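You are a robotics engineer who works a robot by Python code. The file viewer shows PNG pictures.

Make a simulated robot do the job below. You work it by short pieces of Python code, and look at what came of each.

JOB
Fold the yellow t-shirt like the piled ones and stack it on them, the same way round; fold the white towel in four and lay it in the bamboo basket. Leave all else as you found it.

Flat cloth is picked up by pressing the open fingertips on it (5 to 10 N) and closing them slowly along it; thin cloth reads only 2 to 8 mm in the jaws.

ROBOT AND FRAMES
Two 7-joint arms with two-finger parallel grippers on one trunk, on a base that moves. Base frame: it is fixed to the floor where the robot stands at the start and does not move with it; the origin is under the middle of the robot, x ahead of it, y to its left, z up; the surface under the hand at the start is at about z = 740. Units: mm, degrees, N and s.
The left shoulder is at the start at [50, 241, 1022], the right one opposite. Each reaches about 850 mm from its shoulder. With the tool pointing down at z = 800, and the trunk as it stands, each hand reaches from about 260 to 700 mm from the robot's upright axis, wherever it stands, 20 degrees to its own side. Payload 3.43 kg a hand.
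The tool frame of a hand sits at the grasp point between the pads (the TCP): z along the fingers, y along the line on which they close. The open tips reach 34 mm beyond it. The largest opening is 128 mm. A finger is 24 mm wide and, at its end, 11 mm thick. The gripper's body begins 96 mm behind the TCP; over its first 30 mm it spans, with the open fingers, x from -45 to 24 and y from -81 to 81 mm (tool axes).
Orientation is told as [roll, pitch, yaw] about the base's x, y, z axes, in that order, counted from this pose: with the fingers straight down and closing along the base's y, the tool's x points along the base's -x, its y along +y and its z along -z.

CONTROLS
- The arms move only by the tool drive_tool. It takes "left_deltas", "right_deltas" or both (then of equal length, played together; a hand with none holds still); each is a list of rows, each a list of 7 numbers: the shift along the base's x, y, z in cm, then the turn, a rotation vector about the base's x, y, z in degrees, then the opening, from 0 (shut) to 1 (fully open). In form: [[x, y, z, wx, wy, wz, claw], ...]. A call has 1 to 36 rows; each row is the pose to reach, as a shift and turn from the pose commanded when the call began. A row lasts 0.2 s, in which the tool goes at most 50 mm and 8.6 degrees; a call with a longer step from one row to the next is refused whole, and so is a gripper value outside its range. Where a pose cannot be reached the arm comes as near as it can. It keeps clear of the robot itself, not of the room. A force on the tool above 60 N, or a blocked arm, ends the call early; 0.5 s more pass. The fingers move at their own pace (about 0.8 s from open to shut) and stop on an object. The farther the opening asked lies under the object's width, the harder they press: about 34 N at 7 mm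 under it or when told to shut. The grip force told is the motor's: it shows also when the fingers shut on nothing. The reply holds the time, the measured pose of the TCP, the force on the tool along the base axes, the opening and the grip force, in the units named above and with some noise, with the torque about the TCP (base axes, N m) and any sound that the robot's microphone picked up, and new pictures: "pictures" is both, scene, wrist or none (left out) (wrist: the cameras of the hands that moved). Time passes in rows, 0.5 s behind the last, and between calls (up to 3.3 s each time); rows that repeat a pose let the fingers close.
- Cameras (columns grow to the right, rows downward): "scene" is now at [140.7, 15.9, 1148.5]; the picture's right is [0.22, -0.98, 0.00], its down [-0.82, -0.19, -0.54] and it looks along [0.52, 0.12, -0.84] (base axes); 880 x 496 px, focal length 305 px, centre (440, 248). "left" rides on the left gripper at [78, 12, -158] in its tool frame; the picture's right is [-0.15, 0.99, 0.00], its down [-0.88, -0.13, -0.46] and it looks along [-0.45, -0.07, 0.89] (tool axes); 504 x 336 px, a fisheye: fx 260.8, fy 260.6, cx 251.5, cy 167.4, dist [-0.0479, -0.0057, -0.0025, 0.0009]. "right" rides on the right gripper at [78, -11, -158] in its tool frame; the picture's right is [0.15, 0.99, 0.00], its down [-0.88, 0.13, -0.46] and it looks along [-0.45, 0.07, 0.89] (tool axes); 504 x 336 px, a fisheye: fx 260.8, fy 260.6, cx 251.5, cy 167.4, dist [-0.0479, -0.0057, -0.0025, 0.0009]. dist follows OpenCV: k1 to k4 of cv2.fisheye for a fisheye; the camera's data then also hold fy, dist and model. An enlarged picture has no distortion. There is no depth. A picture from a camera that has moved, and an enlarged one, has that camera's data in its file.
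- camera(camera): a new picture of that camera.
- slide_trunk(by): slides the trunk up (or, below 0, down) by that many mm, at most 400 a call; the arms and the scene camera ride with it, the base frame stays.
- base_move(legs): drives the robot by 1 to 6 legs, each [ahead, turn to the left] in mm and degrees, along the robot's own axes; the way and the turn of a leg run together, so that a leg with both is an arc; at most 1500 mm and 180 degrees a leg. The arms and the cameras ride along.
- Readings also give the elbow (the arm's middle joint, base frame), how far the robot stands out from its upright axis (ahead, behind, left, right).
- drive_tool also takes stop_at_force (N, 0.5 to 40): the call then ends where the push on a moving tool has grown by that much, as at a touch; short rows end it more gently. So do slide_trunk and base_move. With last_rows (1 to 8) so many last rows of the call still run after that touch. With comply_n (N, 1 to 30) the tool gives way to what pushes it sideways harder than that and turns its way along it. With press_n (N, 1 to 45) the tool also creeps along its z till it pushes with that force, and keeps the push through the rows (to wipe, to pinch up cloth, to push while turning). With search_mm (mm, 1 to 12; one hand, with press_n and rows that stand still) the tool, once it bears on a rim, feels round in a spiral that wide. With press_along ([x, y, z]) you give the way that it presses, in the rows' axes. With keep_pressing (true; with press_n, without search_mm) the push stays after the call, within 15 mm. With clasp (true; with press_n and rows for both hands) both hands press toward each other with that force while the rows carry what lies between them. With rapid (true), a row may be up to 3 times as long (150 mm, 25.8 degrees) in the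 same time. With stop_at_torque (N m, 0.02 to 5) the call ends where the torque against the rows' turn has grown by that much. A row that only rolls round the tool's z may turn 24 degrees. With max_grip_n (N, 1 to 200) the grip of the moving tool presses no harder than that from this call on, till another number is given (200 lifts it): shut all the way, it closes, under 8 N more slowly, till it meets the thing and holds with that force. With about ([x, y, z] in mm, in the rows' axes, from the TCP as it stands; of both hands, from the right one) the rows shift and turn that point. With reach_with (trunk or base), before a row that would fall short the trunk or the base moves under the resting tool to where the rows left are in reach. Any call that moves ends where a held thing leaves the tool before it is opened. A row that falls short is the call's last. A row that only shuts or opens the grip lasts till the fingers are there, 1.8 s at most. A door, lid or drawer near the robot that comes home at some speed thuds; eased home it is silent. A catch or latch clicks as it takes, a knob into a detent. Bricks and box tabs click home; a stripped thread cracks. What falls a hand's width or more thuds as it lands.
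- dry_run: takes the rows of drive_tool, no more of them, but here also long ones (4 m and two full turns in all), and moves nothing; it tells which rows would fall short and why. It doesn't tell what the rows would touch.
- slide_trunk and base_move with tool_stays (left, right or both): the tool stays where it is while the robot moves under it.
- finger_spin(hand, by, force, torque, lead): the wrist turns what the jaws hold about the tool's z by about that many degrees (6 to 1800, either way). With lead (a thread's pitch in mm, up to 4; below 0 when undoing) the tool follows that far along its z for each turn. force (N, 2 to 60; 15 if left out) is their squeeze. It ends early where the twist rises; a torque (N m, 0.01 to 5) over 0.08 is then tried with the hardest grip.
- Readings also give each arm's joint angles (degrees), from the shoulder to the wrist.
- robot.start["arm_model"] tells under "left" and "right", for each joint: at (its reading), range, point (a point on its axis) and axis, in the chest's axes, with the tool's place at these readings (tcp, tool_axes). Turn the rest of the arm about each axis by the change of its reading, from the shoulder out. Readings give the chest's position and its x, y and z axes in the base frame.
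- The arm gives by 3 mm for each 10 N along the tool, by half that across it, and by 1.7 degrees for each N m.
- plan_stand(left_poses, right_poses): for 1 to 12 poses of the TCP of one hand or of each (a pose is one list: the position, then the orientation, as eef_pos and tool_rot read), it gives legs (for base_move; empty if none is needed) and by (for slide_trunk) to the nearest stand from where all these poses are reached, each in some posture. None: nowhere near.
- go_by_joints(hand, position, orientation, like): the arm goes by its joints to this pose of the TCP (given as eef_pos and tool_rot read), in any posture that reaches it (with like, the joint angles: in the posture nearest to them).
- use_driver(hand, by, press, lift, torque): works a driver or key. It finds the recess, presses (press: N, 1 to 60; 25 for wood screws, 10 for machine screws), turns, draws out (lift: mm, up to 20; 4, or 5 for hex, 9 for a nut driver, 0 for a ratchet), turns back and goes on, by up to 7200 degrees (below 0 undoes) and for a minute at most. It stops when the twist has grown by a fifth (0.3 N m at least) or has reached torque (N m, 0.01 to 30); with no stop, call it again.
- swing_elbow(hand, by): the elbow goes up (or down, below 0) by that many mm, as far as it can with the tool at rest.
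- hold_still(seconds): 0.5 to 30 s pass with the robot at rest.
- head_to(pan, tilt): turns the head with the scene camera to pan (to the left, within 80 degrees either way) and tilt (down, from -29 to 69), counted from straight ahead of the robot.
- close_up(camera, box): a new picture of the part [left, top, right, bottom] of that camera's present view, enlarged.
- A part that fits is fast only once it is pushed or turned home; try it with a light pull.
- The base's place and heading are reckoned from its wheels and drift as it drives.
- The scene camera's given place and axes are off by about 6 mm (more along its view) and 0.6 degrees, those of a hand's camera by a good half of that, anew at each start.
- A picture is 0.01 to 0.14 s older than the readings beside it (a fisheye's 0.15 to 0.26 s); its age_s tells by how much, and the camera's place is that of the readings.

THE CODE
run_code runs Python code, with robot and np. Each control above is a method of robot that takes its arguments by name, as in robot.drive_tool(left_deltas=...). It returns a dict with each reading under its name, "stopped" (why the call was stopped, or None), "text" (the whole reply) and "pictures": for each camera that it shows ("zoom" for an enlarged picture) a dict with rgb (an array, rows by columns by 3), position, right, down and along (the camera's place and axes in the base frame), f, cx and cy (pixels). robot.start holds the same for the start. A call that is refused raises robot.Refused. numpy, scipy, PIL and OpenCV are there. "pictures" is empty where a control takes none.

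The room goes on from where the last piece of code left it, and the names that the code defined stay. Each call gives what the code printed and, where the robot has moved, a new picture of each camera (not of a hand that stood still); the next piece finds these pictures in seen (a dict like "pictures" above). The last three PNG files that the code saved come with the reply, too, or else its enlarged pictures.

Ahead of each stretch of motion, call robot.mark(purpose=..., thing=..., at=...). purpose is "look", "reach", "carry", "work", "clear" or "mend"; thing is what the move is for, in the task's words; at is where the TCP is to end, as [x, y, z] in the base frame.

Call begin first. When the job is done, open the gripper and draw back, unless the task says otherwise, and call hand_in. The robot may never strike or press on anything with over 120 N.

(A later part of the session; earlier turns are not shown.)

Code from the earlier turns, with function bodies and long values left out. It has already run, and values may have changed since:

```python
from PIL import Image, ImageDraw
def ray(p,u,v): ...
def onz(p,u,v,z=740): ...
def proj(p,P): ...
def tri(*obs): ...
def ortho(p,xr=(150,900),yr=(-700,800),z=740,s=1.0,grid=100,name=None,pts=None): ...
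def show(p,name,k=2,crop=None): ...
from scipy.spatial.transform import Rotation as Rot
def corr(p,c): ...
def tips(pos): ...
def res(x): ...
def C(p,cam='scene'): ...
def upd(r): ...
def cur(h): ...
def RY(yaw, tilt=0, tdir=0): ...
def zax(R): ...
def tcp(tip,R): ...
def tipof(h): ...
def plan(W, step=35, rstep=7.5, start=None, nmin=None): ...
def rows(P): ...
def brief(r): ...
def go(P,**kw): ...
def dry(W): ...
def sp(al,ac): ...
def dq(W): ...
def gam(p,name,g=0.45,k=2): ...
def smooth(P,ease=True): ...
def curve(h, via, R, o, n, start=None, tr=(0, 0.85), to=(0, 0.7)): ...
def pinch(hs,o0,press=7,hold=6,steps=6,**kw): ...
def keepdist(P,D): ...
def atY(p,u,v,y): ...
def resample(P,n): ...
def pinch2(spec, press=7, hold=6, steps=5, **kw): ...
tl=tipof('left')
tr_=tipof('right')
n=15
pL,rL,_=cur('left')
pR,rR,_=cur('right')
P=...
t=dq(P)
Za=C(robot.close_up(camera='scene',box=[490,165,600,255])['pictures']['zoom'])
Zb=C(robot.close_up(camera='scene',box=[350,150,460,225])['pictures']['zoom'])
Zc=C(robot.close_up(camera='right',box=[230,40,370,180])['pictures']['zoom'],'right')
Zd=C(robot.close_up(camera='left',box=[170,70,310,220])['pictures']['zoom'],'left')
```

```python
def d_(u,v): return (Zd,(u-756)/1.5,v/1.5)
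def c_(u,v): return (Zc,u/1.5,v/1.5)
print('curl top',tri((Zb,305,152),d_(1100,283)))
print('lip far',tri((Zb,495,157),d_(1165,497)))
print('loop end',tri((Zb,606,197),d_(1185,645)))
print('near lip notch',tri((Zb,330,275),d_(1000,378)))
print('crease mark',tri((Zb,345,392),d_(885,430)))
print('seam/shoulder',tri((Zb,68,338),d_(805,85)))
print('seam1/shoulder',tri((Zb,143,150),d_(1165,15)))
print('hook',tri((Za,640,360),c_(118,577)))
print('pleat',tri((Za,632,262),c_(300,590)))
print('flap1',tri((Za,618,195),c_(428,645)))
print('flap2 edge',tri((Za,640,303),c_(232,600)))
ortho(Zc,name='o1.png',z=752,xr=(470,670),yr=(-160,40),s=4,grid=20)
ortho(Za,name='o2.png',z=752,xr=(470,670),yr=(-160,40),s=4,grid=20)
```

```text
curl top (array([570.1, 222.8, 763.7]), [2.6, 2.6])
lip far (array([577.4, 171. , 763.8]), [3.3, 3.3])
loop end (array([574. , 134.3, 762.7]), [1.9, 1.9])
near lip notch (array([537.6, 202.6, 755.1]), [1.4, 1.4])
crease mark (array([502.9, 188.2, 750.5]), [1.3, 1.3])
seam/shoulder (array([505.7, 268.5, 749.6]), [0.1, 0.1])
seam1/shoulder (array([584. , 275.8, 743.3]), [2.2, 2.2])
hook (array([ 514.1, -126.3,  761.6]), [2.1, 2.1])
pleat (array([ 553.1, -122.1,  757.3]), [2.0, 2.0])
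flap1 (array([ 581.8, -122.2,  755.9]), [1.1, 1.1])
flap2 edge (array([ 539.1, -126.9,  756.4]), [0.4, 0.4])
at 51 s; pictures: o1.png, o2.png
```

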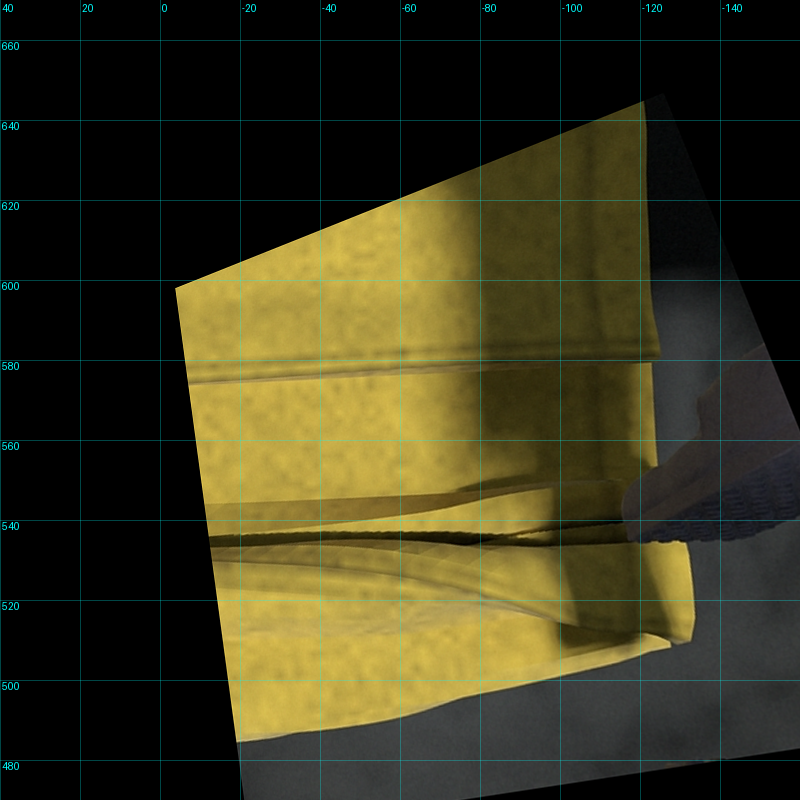

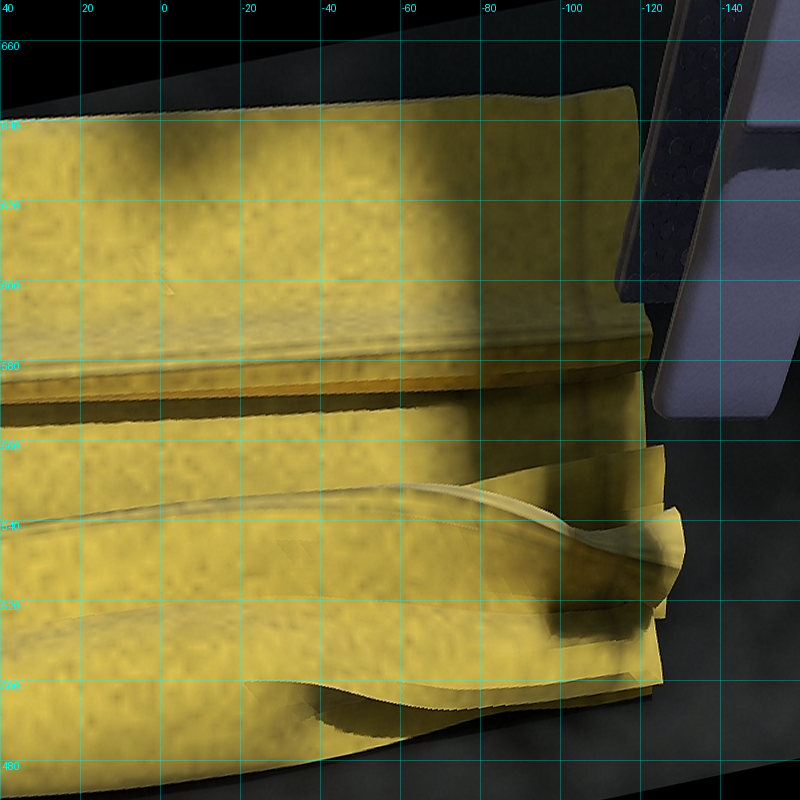

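```python
def RT(yaw,tx=0,ty=0):
    # fingers lean to point toward +x by tx, toward +y by ty
    return Rot.from_rotvec([np.radians(ty),0,0])*Rot.from_rotvec([0,-np.radians(tx),0])*Rot.from_euler('z',yaw,degrees=True)
print(zax(RT(0,10,0)),zax(RT(0,0,10)))
for tl_,tr2 in((5,10),(8,16),(8,22)):
    Ra=RT(-179,tl_);Rb=RT(0,tr2)
    Ra2=RT(-179,0,-25);Rb2=RT(0,20,8)
    W={'left':[(tcp([628,-95,800],Ra),Ra,.3),(tcp([628,-95,744],Ra),Ra,.3),(tcp([625,90,850],RT(-179,3)),RT(-179,3),0),(tcp([618,280,765],Ra2),Ra2,0)],
       'right':[(tcp([510,-100,800],Rb),Rb,.3),(tcp([510,-100,744],Rb),Rb,.3),(tcp([482,85,850],Rb),Rb,0),(tcp([475,272,765],Rb2),Rb2,0)]}
    print(tl_,tr2,dq(W))
```

```text
[ 0.2  0.  -1. ] [ 0.   0.2 -1. ]
5 10 left hand would fall short: row 1, 2 (row 1: the arm would meet the robot's body; short by 19.0 mm and 6.0 degrees; another posture of the arm reaches the last pose; with reach_with the robot looks for a place from which the rows are in reach)
right hand would fall short: row 4 (row 4: the arm would meet the robot's body; short by 95.0 mm and 7.0 degrees; no clear posture reaches the last pose from here; it does with the tool turned by [20.0, 20.0, 10.0] degrees about the base axes; with reach_with the robot looks for a place from which the rows are in reach)
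8 16 right hand would fall short: row 4 (row 4: the arm would meet the robot's body; short by 96.0 mm and 5.0 degrees; no clear posture reaches the last pose from here; it does with the tool turned by [20.0, 20.0, 10.0] degrees about the base axes; with reach_with the robot looks for a place from which the rows are in reach)
8 22 right hand would fall short: row 4 (row 4: the arm would meet the robot's body; short by 97.0 mm and 5.0 degrees; no clear posture reaches the last pose from here; it does with the tool turned by [20.0, 20.0, 10.0] degrees about the base axes; with reach_with the robot looks for a place from which the rows are in reach)
at 51 s; pictures: scene
```

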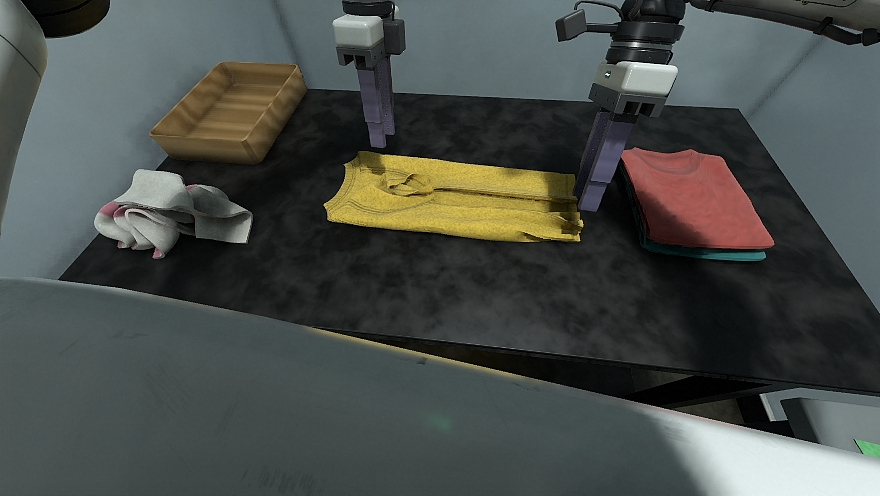

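```python
Rb=RT(0,16)
for y in (200,240,272):
  for tx,ty in((16,0),(0,0),(0,15),(0,30),(10,20),(10,35),(-10,20)):
    Rb2=RT(0,tx,ty)
    W={'right':[(tcp([510,-100,744],Rb),Rb,.3),(tcp([482,85,850],RT(0,(16+tx)/2,ty/2)),RT(0,(16+tx)/2,ty/2),0),(tcp([478,y,765],Rb2),Rb2,0)],
       'left':[cur('left'),(np.array([600,350,900]),cur('left')[1],.3),(np.array([600,450,900]),cur('left')[1],.3)]}
    print(y,tx,ty,dq(W)[:130])
```

```text
200 16 0 right hand would fall short: row 3 (row 3: the arm would meet the robot's body; short by 46.0 mm and 0.0 degrees; no clear posture
200 0 0 right hand would fall short: row 3 (row 3: the arm would meet the robot's body; short by 51.0 mm and 3.0 degrees; no clear posture
200 0 15 every row is in reach
200 0 30 every row is in reach
200 10 20 every row is in reach
200 10 35 every row is in reach
200 -10 20 every row is in reach
240 16 0 right hand would fall short: row 3 (row 3: the arm would meet the robot's body; short by 87.0 mm and 0.0 degrees; no clear posture
240 0 0 right hand would fall short: row 3 (row 3: the arm would meet the robot's body; short by 91.0 mm and 4.0 degrees; no clear posture
240 0 15 right hand would fall short: row 3 (row 3: the arm would meet the robot's body; short by 14.0 mm and 1.0 degrees; no clear posture
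240 0 30 every row is in reach
240 10 20 every row is in reach
240 10 35 every row is in reach
240 -10 20 right hand would fall short: row 3 (row 3: the arm would meet the robot's body; short by 7.0 mm and 1.0 degrees; no clear posture 
272 16 0 right hand would fall short: row 3 (row 3: the arm would meet the robot's body; short by 119.0 mm and 0.0 degrees; no clear postur
272 0 0 right hand would fall short: row 3 (row 3: the arm would meet the robot's body; short by 123.0 mm and 6.0 degrees; no clear postur
272 0 15 right hand would fall short: row 3 (row 3: the arm would meet the robot's body; short by 53.0 mm and 3.0 degrees; no clear posture
272 0 30 every row is in reach
272 10 20 right hand would fall short: row 3 (row 3: the arm would meet the robot's body; short by 19.0 mm and 1.0 degrees; no clear posture
272 10 35 every row is in reach
272 -10 20 right hand would fall short: row 3 (row 3: the arm would meet the robot's body; short by 44.0 mm and 4.0 degrees; no clear posture
at 51 s; pictures: scene
```

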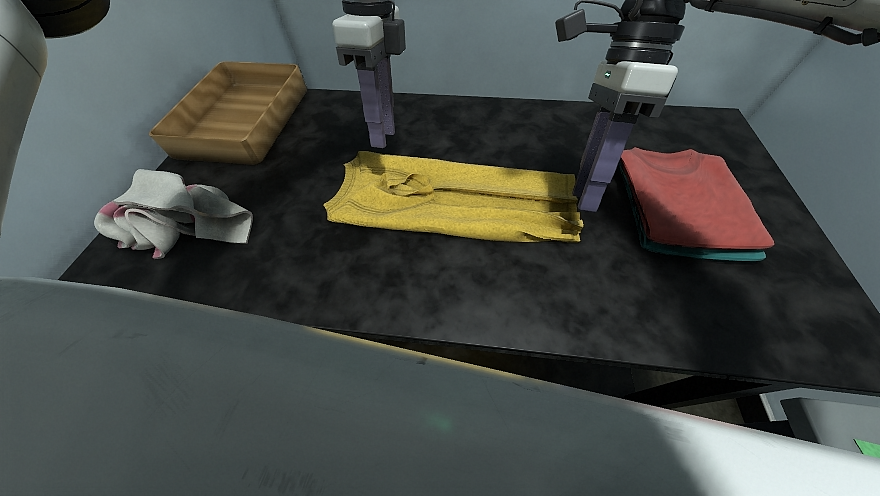

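```python
Ra=RT(-178,8);Rb=RT(2,17)
gl=tcp([628,-95,757],Ra);gr=tcp([517,-97,759],Rb)
pL,rL,_=cur('left');pR,rR,_=cur('right')
P={'left':curve('left',[pL+[0,-120,30],gl+[-5,0,90],gl],Ra,0.30,15,tr=(0,0.82)),'right':curve('right',[gr+[-22,0,60],gr+[-10,0,45],gr],Rb,0.30,15,tr=(0,0.8))}
t=dq(P);print(t)
if t.startswith('every'):
    robot.mark(purpose='reach',thing='yellow t-shirt',at=[float(x) for x in gl])
    r=go(P)
```

```text
every row is in reach
stopped: None t 54.1
left [623.1, -95.6, 790.8] [0.2, 7.8, -177.8] F [-3.1, 1.6, 1.8] open 38.0 grip 0.1 elbow [393.0, 128.0, 1054.0] q [97.4, -17.9, -109.6, 36.8, 105.5, -78.2, -124.7]
right [506.5, -97.2, 791.6] [-0.4, -17.0, 1.9] F [1.9, 0.0, 0.9] open 38.8 grip 0.1 elbow [373.0, -380.0, 1099.0] q [107.0, 30.0, -110.2, 114.9, -98.8, 71.6, -95.5]
left joints allow a turn about the tool's z of: [40.0, -20.0] | right joints allow a turn about the tool's z of: [270.0, -70.0] | robot x, y, heading: [55.5, 0.5, 0.0] | chest position: [55.0, 0.0, 1023.9] | stops so far: 1
at 54 s; pictures: scene, right, left
```

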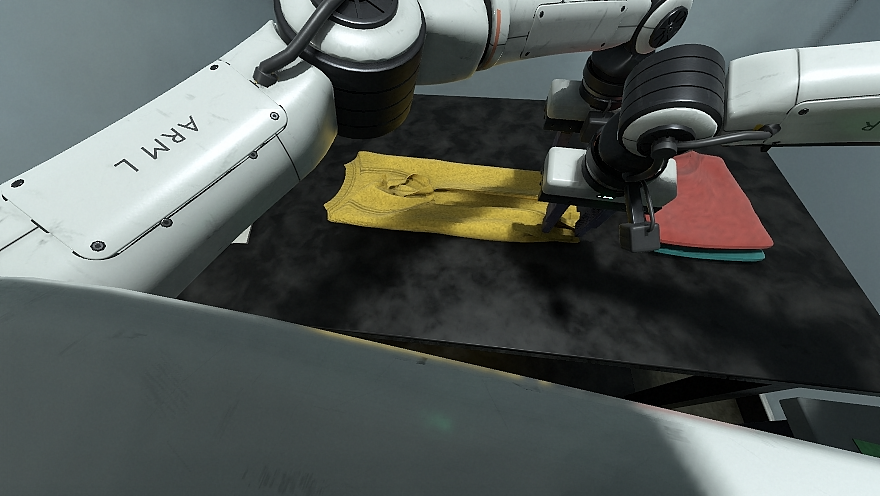

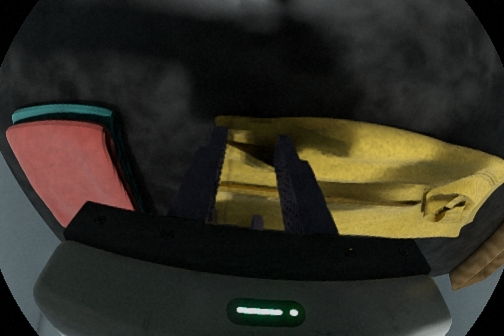

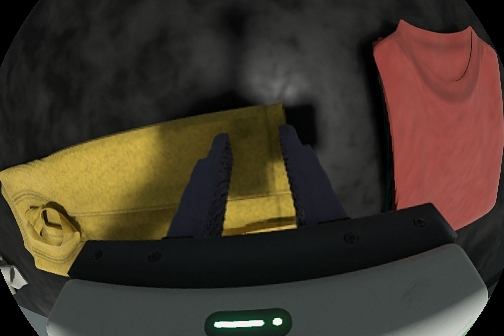

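```python
robot.mark(purpose='reach',thing='yellow t-shirt',at=[625.,-93.,778.])
r=pinch2({'left':(0.30,(0,3,0)),'right':(0.30,(-2,0,0))},press=8,hold=7,steps=5)
```

```text
stopped: None t 63.9
left [625.6, -92.7, 779.4] [0.1, 8.2, -177.9] F [-1.9, 2.0, 7.8] open 7.0 grip 14.5 elbow [394.0, 129.0, 1046.0] q [95.8, -17.8, -109.5, 36.4, 103.9, -77.4, -125.0]
right [510.0, -95.7, 779.0] [-0.3, -17.4, 2.0] F [1.6, 1.3, 9.7] open 7.6 grip 14.1 elbow [376.0, -378.0, 1090.0] q [105.2, 29.6, -110.9, 114.1, -101.0, 70.6, -95.1]
left joints allow a turn about the tool's z of: [40.0, -100.0] | right joints allow a turn about the tool's z of: [270.0, -70.0] | robot x, y, heading: [55.5, 0.5, 0.0] | chest position: [54.0, 0.3, 1024.0] | stops so far: 1
at 64 s; pictures: scene, right, left
```

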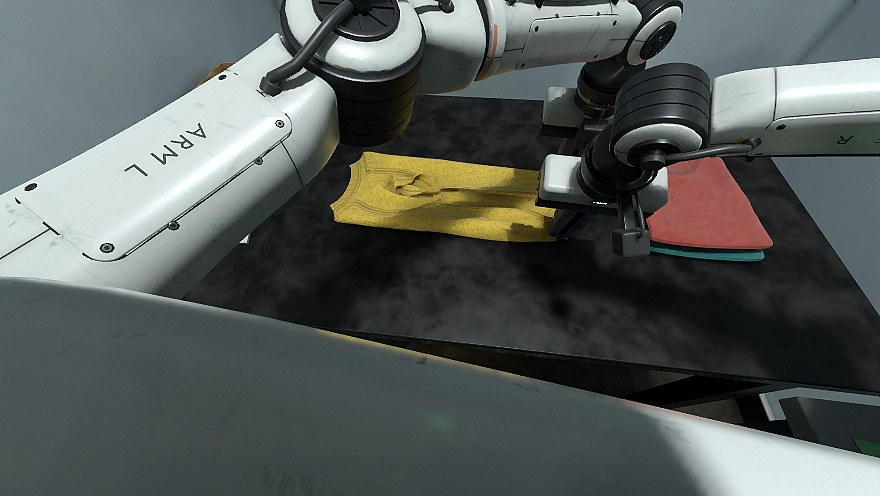

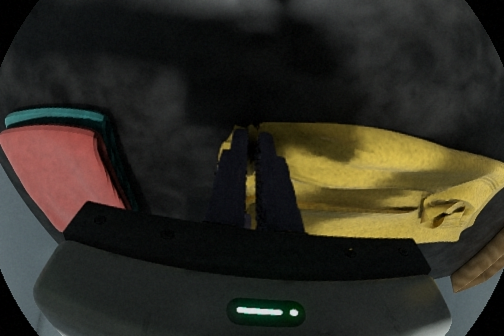

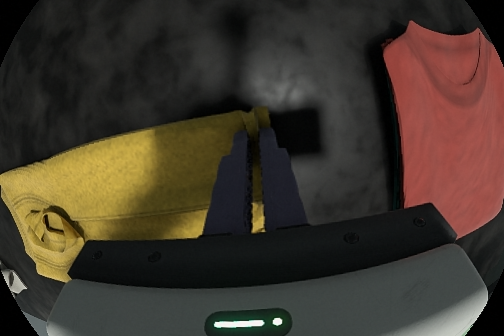

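```python
pL,rL,_=cur('left');pR,rR,_=cur('right')
Ra=RT(-178,6,-22);Rb=RT(2,12,-5)
gl=tcp([632,-168,822],Ra);gr=tcp([497,-173,822],Rb)
P={'left':curve('left',[pL+[2,0,45],gl],Ra,0,9,start=(pL,rL,0),tr=(0.1,1)),'right':curve('right',[pR+[-22,0,45],gr],Rb,0,9,start=(pR,rR,0),tr=(0.1,1))}
print([round(float(np.linalg.norm((a[0]+34*zax(a[1]))-(b[0]+34*zax(b[1])))),0) for a,b in zip(P['left'],P['right'])])
t=dq(P);print(t)
if t.startswith('every'):
    robot.mark(purpose='work',thing='yellow t-shirt',at=[float(x) for x in gl])
    r=go(P)
    Z=C(robot.close_up(camera='scene',box=[340,130,640,300])['pictures']['zoom'])
    ortho(Z,name='o1.png',z=746,xr=(400,720),yr=(-230,330),s=2.2,grid=50)
```

```text
[114.0, 120.0, 125.0, 129.0, 132.0, 133.0, 134.0, 135.0, 135.0]
every row is in reach
stopped: None t 66.2
left [628.0, -154.8, 849.8] [22.2, 4.6, -175.9] F [-2.0, 1.9, 1.3] open 6.8 grip 13.7 elbow [401.0, 154.0, 1058.0] q [96.9, -12.6, -95.0, 38.9, 108.7, -70.5, -127.0]
right [489.5, -170.7, 850.7] [-6.0, -11.6, 3.2] F [2.1, 0.2, -0.1] open 7.0 grip 12.9 elbow [334.0, -427.0, 1121.0] q [114.2, 40.3, -106.9, 117.0, -87.0, 83.1, -108.1]
left joints allow a turn about the tool's z of: [40.0, -300.0] | right joints allow a turn about the tool's z of: [280.0, -60.0] | robot x, y, heading: [55.5, 0.5, 0.0] | chest position: [55.0, -0.1, 1023.9] | stops so far: 1
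at 66 s; pictures: scene, right, left, o1.png
```

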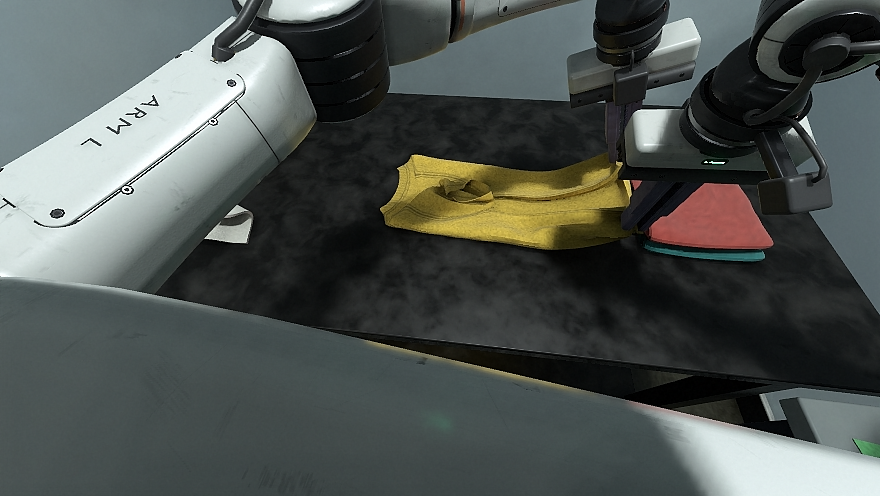

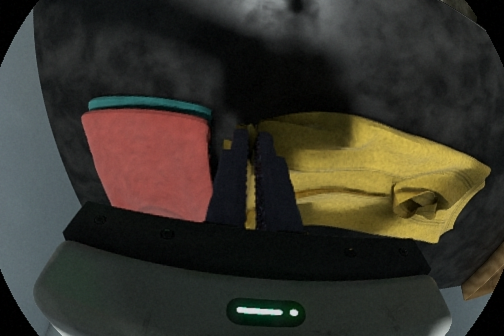

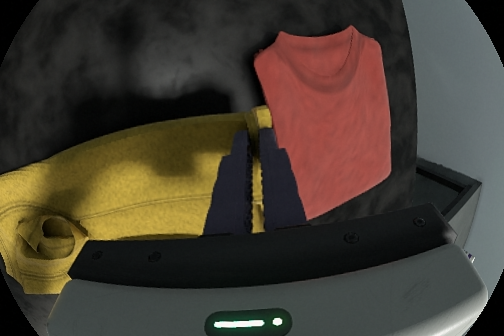

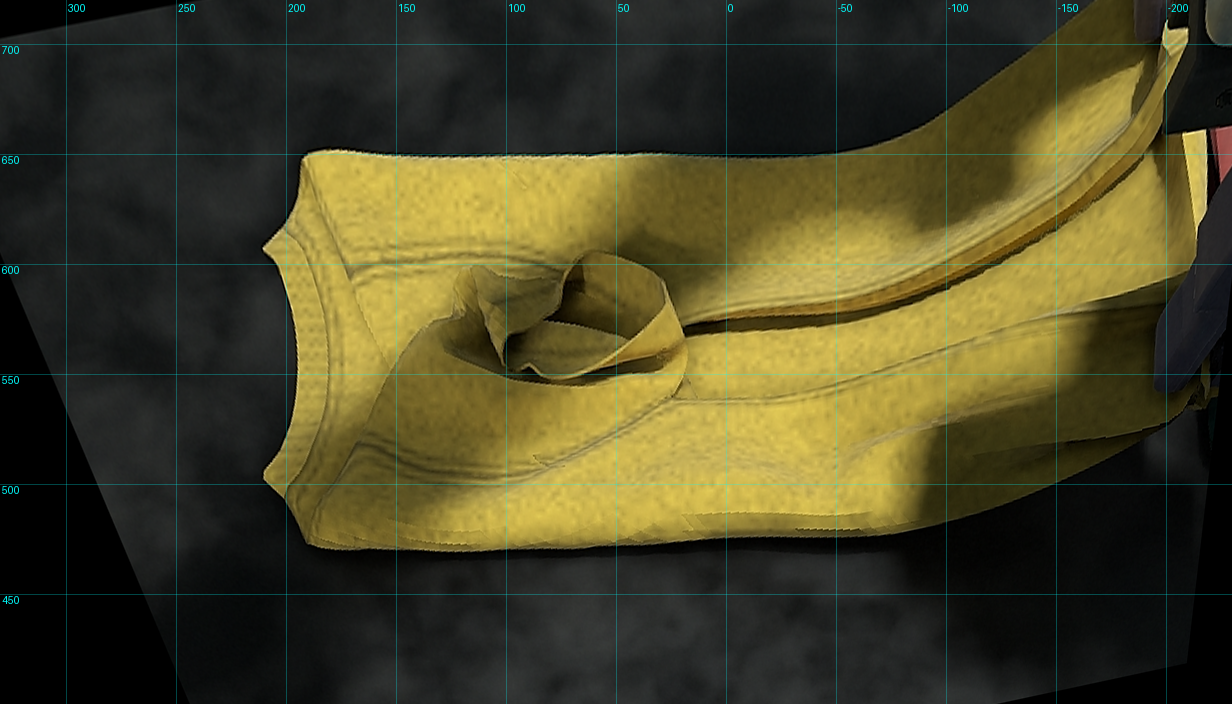

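```python
tl=tipof('left');tr_=tipof('right');print(tl,tr_)
P={'left':[],'right':[]};n=17
a0=np.arcsin((822-750)/145.)
for k in range(1,n+1):
    t=k/n;e=0.6*t+0.4*(3*t*t-2*t**3);a1=np.pi-np.arcsin(18/145.);a=a0+(a1-a0)*e
    f=(np.cos(a0)-np.cos(a))/(np.cos(a0)-np.cos(a1));z=750+145*np.sin(a)
    Ra=RT(-178-2*e,6-6*e,-22-6*e);Rb=RT(2-2*e,12,-5+11*e)
    P['left'].append((tcp([tl[0]+(628-tl[0])*f,tl[1]+(157-tl[1])*f,z],Ra),Ra,0))
    P['right'].append((tcp([tr_[0]+(492-tr_[0])*f,tr_[1]+(153-tr_[1])*f,z],Rb),Rb,0))
t=dq(P);print(t)
```

```text
[ 631.4 -167.4  818.4] [ 496.5 -173.9  817.6]
every row is in reach
at 66 s; pictures: scene
```

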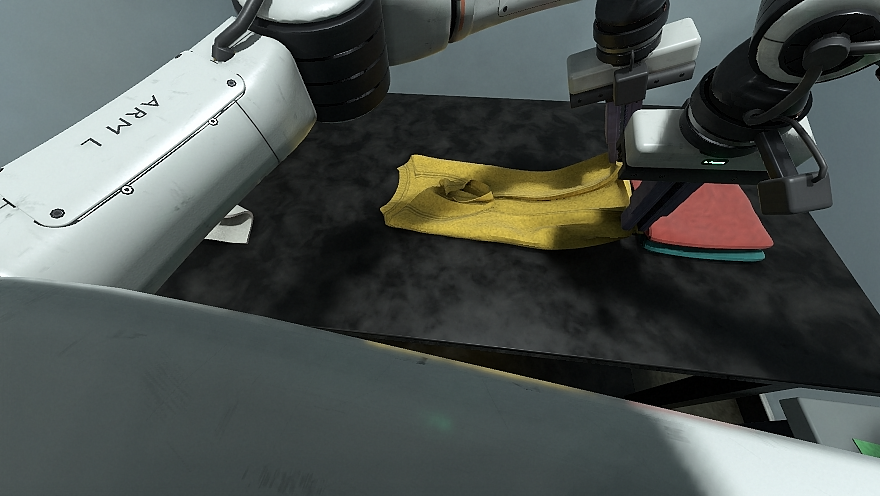

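```python
robot.mark(purpose='work',thing='yellow t-shirt',at=[float(x) for x in P['left'][-1][0]])
r=go(P)
Z=C(robot.close_up(camera='scene',box=[340,130,560,270])['pictures']['zoom'])
Image.fromarray(Z['rgb']).save('a.png')
ortho(C(seen['left'],'left') if False else C(robot.camera(camera='left')['pictures']['left'],'left'),name='o1.png',z=752,xr=(420,720),yr=(-80,260),s=2.5,grid=50)
ortho(C(robot.camera(camera='right')['pictures']['right'],'right'),name='o2.png',z=752,xr=(420,720),yr=(-80,260),s=2.5,grid=50)
```

```text
stopped: None t 70.2
left [627.7, 172.4, 797.2] [28.0, 0.2, -179.9] F [-2.0, 1.3, 1.7] open 6.8 grip 14.1 elbow [359.0, 419.0, 1020.0] q [89.7, 38.7, -92.7, 69.5, 115.5, -73.4, -153.4]
right [484.8, 149.0, 800.8] [6.3, -12.1, -1.4] F [1.6, 0.4, 1.6] open 7.0 grip 12.2 elbow [397.0, -166.0, 1097.0] q [105.2, -10.4, -104.7, 80.1, -84.2, 69.6, -89.3]
left joints allow a turn about the tool's z of: [20.0, -340.0] | right joints allow a turn about the tool's z of: [260.0, -80.0] | robot x, y, heading: [55.5, 0.5, 0.0] | chest position: [54.9, 0.0, 1022.2] | stops so far: 1
at 70 s; pictures: scene, right, left, a.png, o1.png, o2.png
```

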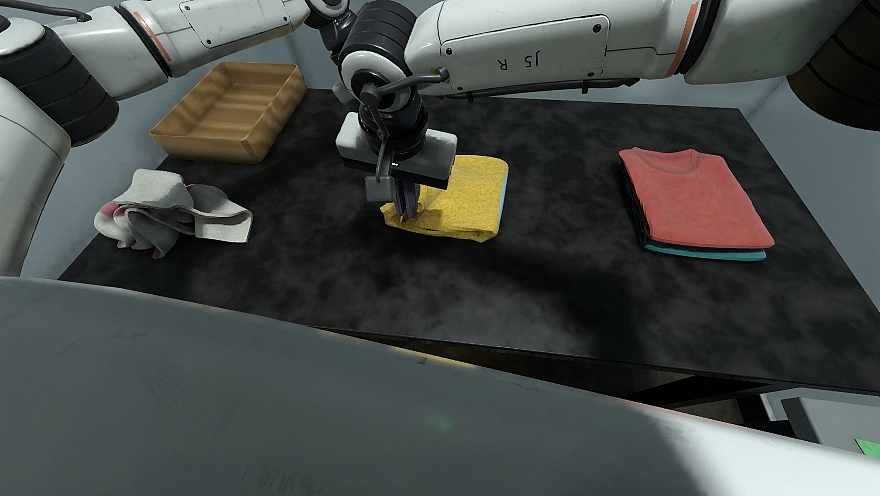

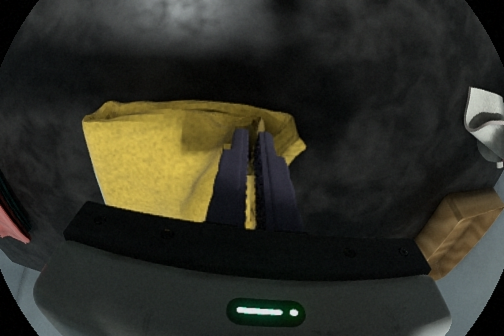

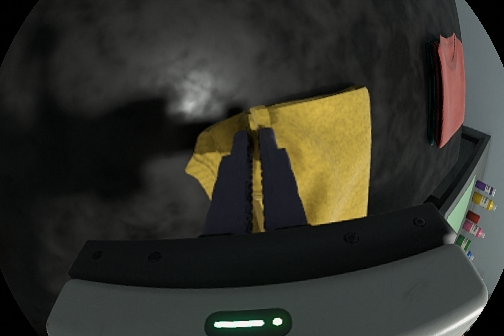

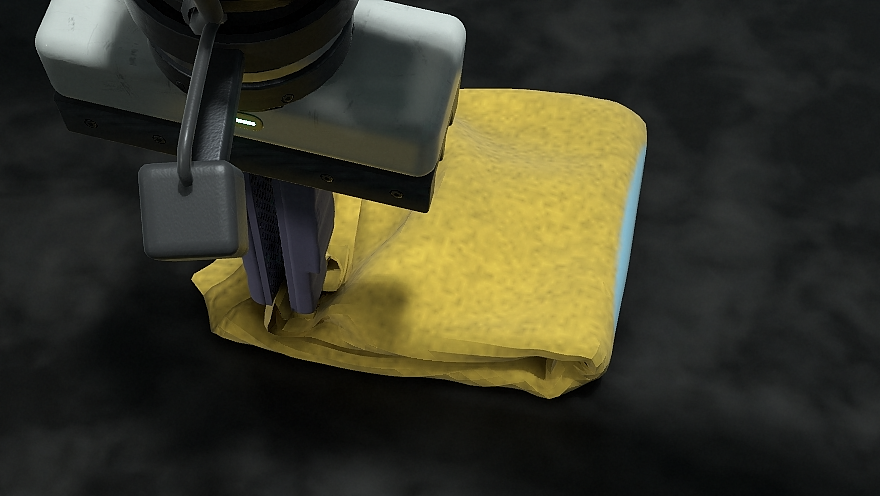

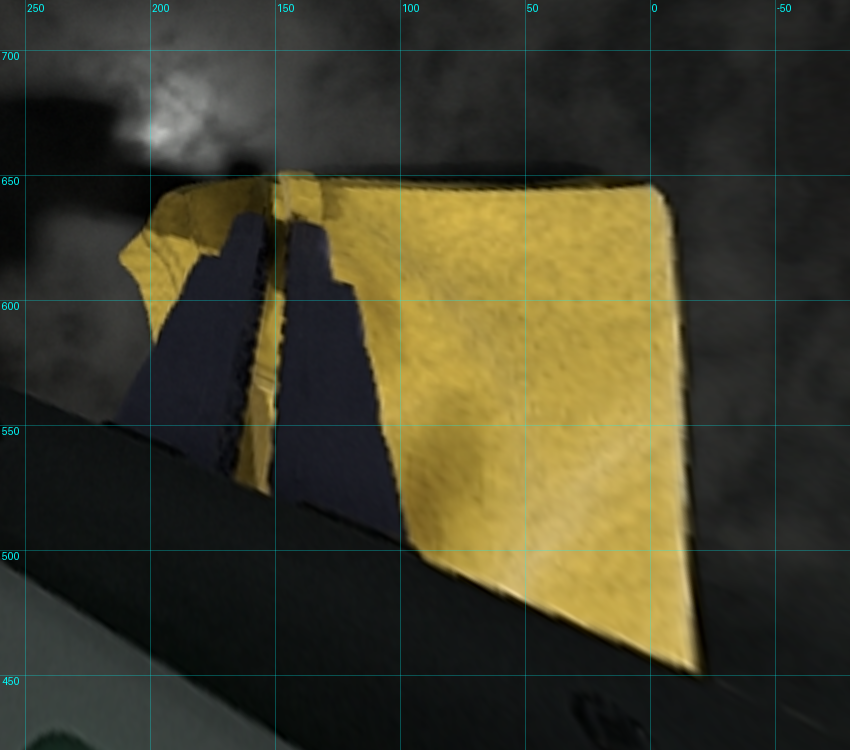

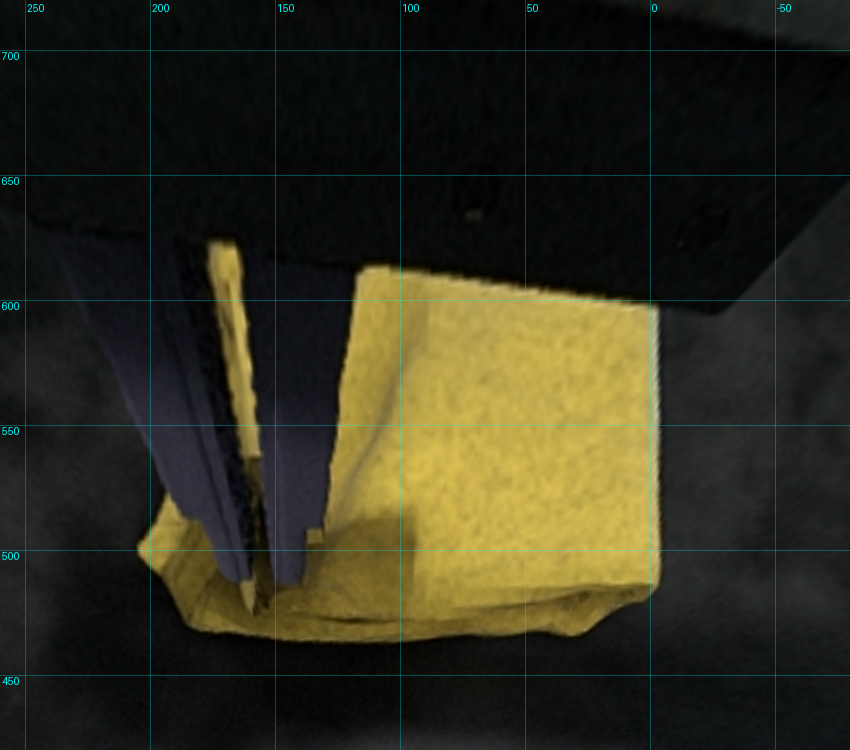

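```python
tl=tipof('left');tr_=tipof('right');print(tl,tr_)
def wp(t0,d,R,o): return (tcp(t0+np.array(d,float),R),R,o)
P={'left':[wp(tl,(0,3,1),RT(-180,0,-28),0.14),wp(tl,(0,8,3),RT(-180,0,-26),0.24),wp(tl,(0,14,3),RT(-180,0,-22),0.24),wp(tl,(0,26,2),RT(-180,0,-18),0.24),wp(tl,(0,38,4),RT(-180,0,-14),0.24),wp(tl,(0,44,24),RT(-176,0,-10),0.24),wp(tl,(0,52,55),RT(-170,0,-6),0.28)],
   'right':[wp(tr_,(0,3,1),RT(0,12,6),0.14),wp(tr_,(0,8,3),RT(0,12,8),0.24),wp(tr_,(0,14,4),RT(0,12,10),0.24),wp(tr_,(0,26,5),RT(0,12,12),0.24),wp(tr_,(0,37,7),RT(0,12,15),0.24),wp(tr_,(0,37,26),RT(0,12,15),0.24),wp(tr_,(-2,25,58),RT(-5,12,15),0.28)]}
t=dq(P);print(t)
if t.startswith('every'):
    robot.mark(purpose='clear',thing='yellow t-shirt',at=[float(x) for x in P['left'][-1][0]])
    r=go(P)
    Z=C(robot.close_up(camera='scene',box=[340,130,560,270])['pictures']['zoom'])
    Image.fromarray(Z['rgb']).save('a.png')
    Zl=C(robot.close_up(camera='left',box=[160,60,400,230])['pictures']['zoom'],'left')
    Zr=C(robot.close_up(camera='right',box=[100,60,340,230])['pictures']['zoom'],'right')
    Image.fromarray(np.hstack([Zl['rgb'],Zr['rgb']])).resize((1512,756),Image.BICUBIC).save('c.png')
```

```text
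[627.8 156.4 767.2] [492.  152.6 767.8]
every row is in reach
stopped: None t 72.3
left [627.7, 212.5, 856.6] [6.0, -1.0, -170.1] F [-2.9, 0.9, 2.1] open 35.7 grip 0.0 elbow [370.0, 392.0, 1084.0] q [103.8, 32.6, -101.6, 68.3, 107.3, -87.1, -135.6]
right [482.9, 168.6, 858.3] [16.2, -9.9, -7.8] F [2.3, 0.7, 0.2] open 36.1 grip 0.1 elbow [397.0, -188.0, 1115.0] q [108.1, -6.3, -98.6, 82.6, -82.1, 66.9, -84.3]
left joints allow a turn about the tool's z of: [30.0, -320.0] | right joints allow a turn about the tool's z of: [260.0, -80.0] | robot x, y, heading: [55.5, 0.5, 0.0] | chest position: [54.9, 0.0, 1022.9] | stops so far: 1
at 72 s; pictures: scene, right, left, a.png, c.png
```

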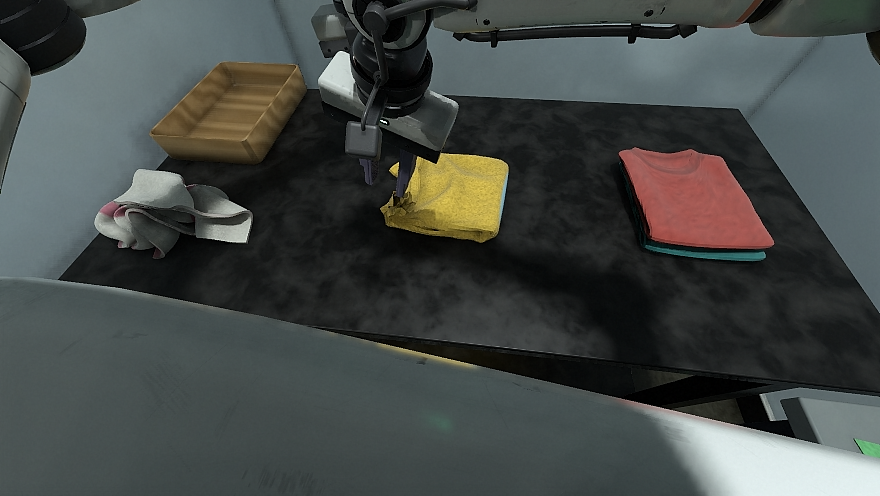

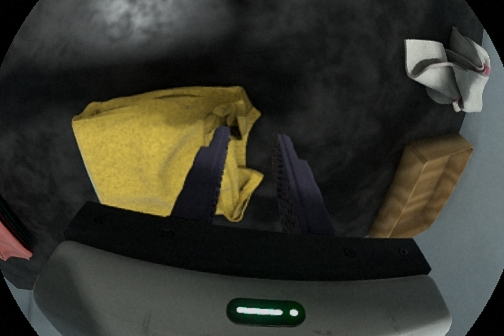

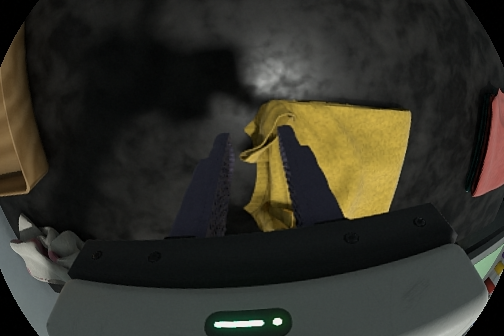

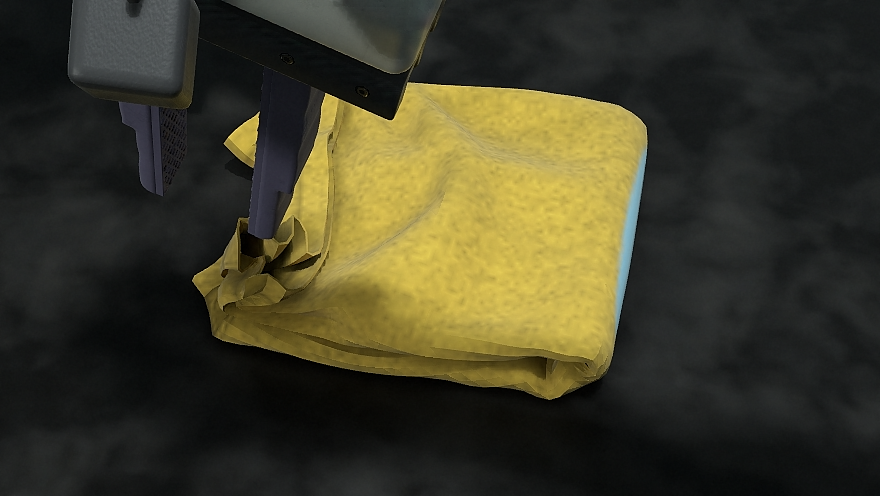

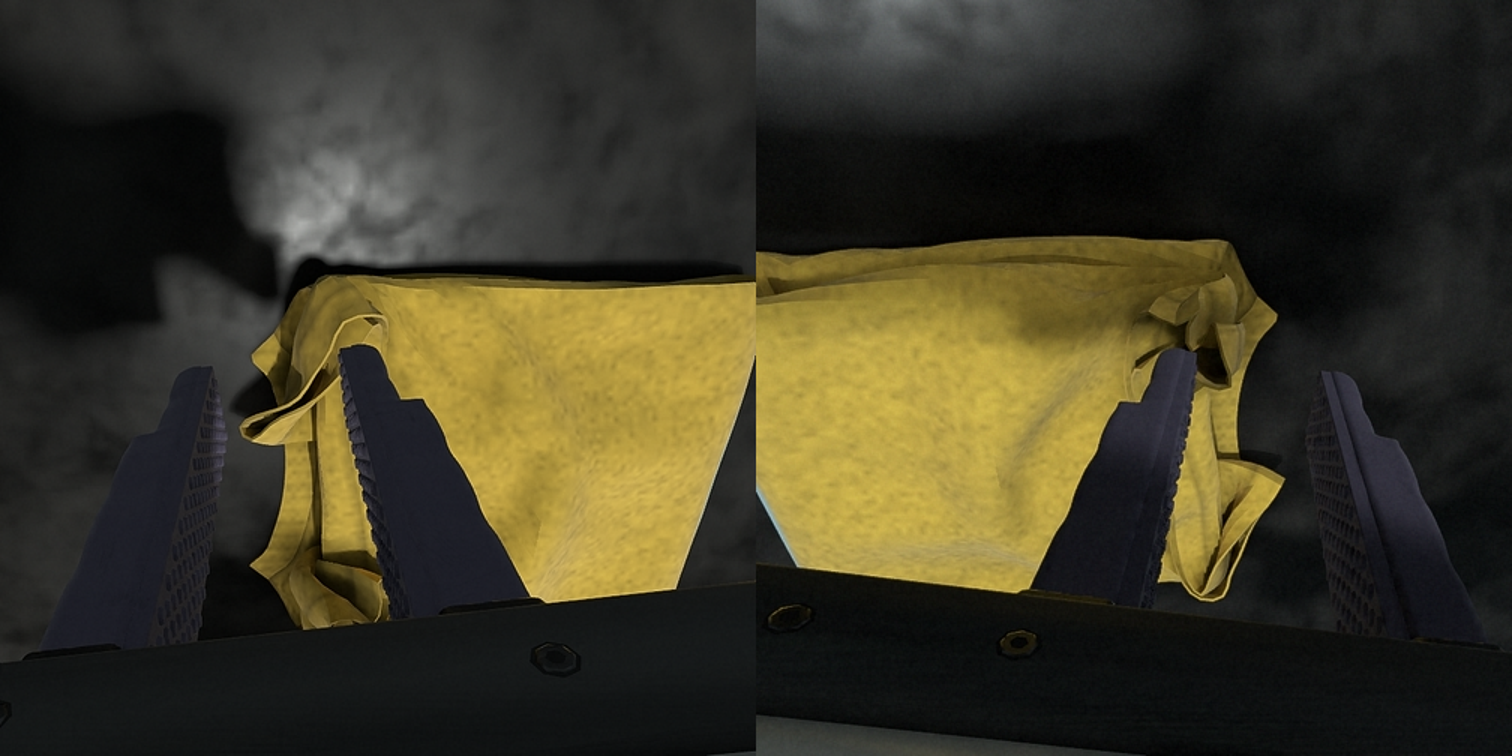

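```python
Rw=C(seen['right'],'right');Lw=C(seen['left'],'left')
print('near top corner',tri((Z,597,360),(Rw,73,122)))
print('near low corner',tri((Z,550,398),(Rw,91,102)))
print('far top corner',tri((Z,643,122),(Lw,410,111)))
print('collar N',tri((Z,192,278),(Zr,(1277-756)/1.5,316/1.5),(Zl,250/1.5,566/1.5)))
print('hem far tip',tri((Z,224,143),(Zr,(1283-756)/1.5,480/1.5),(Zl,241/1.5,430/1.5)))
print('hem near tip',tri((Z,240,218),(Zr,(1230-756)/1.5,386/1.5)))
for z in (755,765): print(z,[onz(Z,u,v,z) for u,v in[(647,150),(632,240),(615,330)]])
d50=np.array([0,np.sin(np.radians(50)),-np.cos(np.radians(50))]);c50=np.array([0,np.cos(np.radians(50)),np.sin(np.radians(50))])
Rg=RT(-180,0,50)
def gp(y,o,z=751,x=559): return (tcp(np.array([x,y,z])+c50*(o*128/2),Rg),Rg,o)
pR,rR,_=cur('right')
Rm=RT(-90,5,30)
g0=gp(-22,0.45)
P1=curve('right',[np.array([505,30,900.])],Rm,0.4,12,tr=(0,1))
P2=curve('right',[np.array([540,-60,880.]),g0[0]+[0,-15,50],g0[0]],Rg,0.45,14,start=P1[-1],tr=(0,0.93))
P={'right':P1+P2}
print(dq(P))
Rh=RY(-83,35,7)
print(dq({'right':P1[2::3]+P2[1::3]+[g0,gp(2,0),(tcp([559,60,980],RT(-180,0,10)),RT(-180,0,10),0),(tcp([620,-120,1020],RT(-130,10,0)),RT(-130,10,0),0),(tcp([750,-272,985],Rh),Rh,0),(tcp([530,-305,795],RY(-83,55,7)),RY(-83,55,7),0)]}))
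```

```text
near top corner (array([478. ,   9.4, 768.2]), [0.0, 0.0])
near low corner (array([468.8,  26.7, 746.6]), [0.2, 0.2])
far top corner (array([645.8,   3.9, 757.5]), [1.1, 1.1])
collar N (array([504.9, 209.7, 744.9]), [1.0, 0.3, 1.1])
hem far tip (array([584.5, 215.8, 759.7]), [1.2, 0.3, 1.1])
hem near tip (array([507.4, 179.2, 791.3]), [0.1, 0.1])
755 [array([626.9,   0.4, 755. ]), array([563.3,   1.3, 755. ]), array([506.5,   3. , 755. ])]
765 [array([616.,   1., 765.]), array([554. ,   1.8, 765. ]), array([498.7,   3.5, 765. ])]
every row is in reach
every row is in reach
at 72 s; pictures: scene
```

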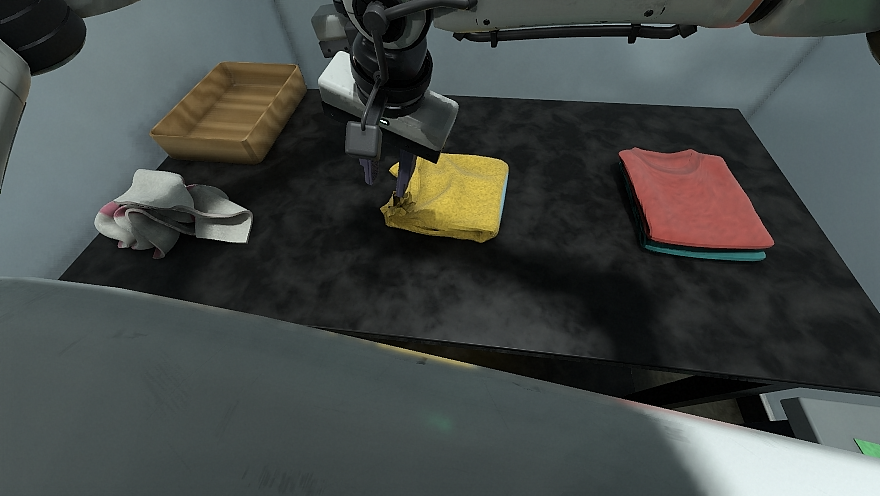

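```python
g0=gp(-12,0.45,z=752,x=558)
n=25
Pa=curve('right',[np.array([490,40,900.]),g0[0]+[0,-50,110],g0[0]+[0,-25,30],g0[0]],Rg,0.45,n)
# orientation: yaw through -90 to -180 while leaning
y0=-6.
out=[]
for k,(p,_,o) in enumerate(Pa):
    t=min(1,(k+1)/(n-1));R=RT(y0+(-180-y0)*t,11.5*(1-t),15+35*t);out.append((p,R,o))
P={'right':out}
print(max(np.degrees((b[1]*a[1].inv()).magnitude()) for a,b in zip([cur('right')]+out,out)), min((p+34*zax(R))[2] for p,R,o in out))
t=dq(P);print(t)
if t.startswith('every'):
    robot.mark(purpose='reach',thing='yellow t-shirt',at=[float(x) for x in g0[0]])
    r=go(P)
    Zr=C(robot.close_up(camera='right',box=[170,60,350,230])['pictures']['zoom'],'right')
    Z=C(robot.close_up(camera='scene',box=[420,140,600,255])['pictures']['zoom'])
```

```text
8.81360550482395 774.0620799618266
every row is in reach
Traceback (most recent call last):
  File "code37", line 15, in <module>
    r=go(P)
  File "code8", line 45, in go
    r=upd(robot.drive_tool(**rows(P),**kw));brief(r);return r
          ~~~~~~~~~~~~~~~~^^^^^^^^^^^^^^^^
Refused: row 1 steps farther than a row can; nothing moved
at 72 s; pictures: scene
```

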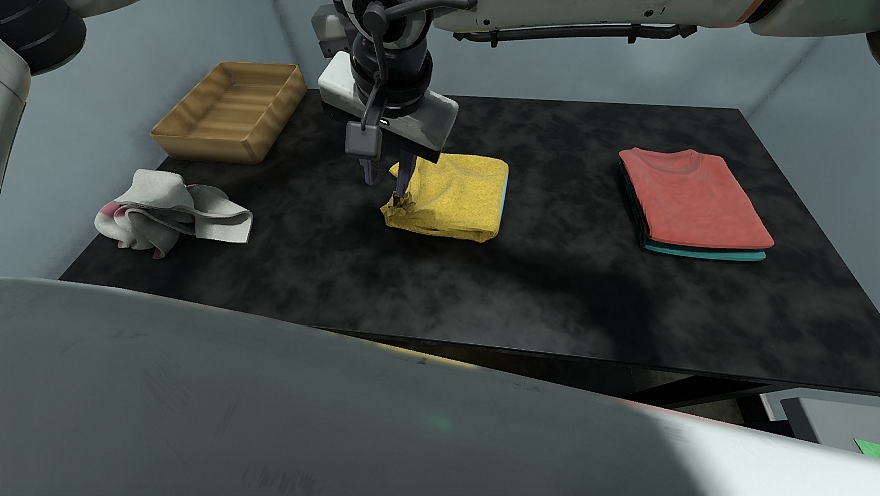

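```python
n=27
Pa=curve('right',[np.array([490,40,900.]),g0[0]+[0,-50,110],g0[0]+[0,-25,30],g0[0]],Rg,0.45,n)
out=[]
for k,(p,_,o) in enumerate(Pa):
    t=min(1,(k+1)/(n-1));R=RT(-5+(-175)*t,12*(1-t),15+35*t);out.append((p,R,o))
P={'right':out}
def check(P):
    for h,L in P.items():
        LL=[cur(h)]+L
        print(h,len(L),'max step',round(max(np.linalg.norm(b[0]-a[0]) for a,b in zip(LL,LL[1:])),1),'max turn',round(max(np.degrees((b[1]*a[1].inv()).magnitude()) for a,b in zip(LL,LL[1:])),1))
    t=dq(P);print(t);return t.startswith('every')
if check(P):
    robot.mark(purpose='reach',thing='yellow t-shirt',at=[float(x) for x in g0[0]])
    r=go(P)
    Zr=C(robot.close_up(camera='right',box=[170,60,350,230])['pictures']['zoom'],'right')
    Z=C(robot.close_up(camera='scene',box=[420,140,600,255])['pictures']['zoom'])
```

```text
right 27 max step 13.3 max turn 7.3
every row is in reach
stopped: None t 78.2
left [627.7, 212.5, 856.4] [6.1, -1.0, -170.2] F [-1.6, 0.6, 0.9] open 35.7 grip 0.0 elbow [370.0, 392.0, 1083.0] q [103.8, 32.6, -101.6, 68.3, 107.3, -87.1, -135.7]
right [558.0, -19.5, 795.9] [-50.1, 0.0, -179.9] F [2.1, 0.6, 2.9] open 58.1 grip 0.0 elbow [361.0, -417.0, 1013.0] q [88.7, 38.2, -101.8, 89.5, -46.9, 43.5, 27.9]
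right joints allow a turn about the tool's z of: [190.0, -210.0] | robot x, y, heading: [55.5, 0.5, 0.0] | chest position: [54.9, 0.1, 1022.4] | stops so far: 1
at 78 s; pictures: scene, right, 138_zoom.png, 139_zoom.png
```

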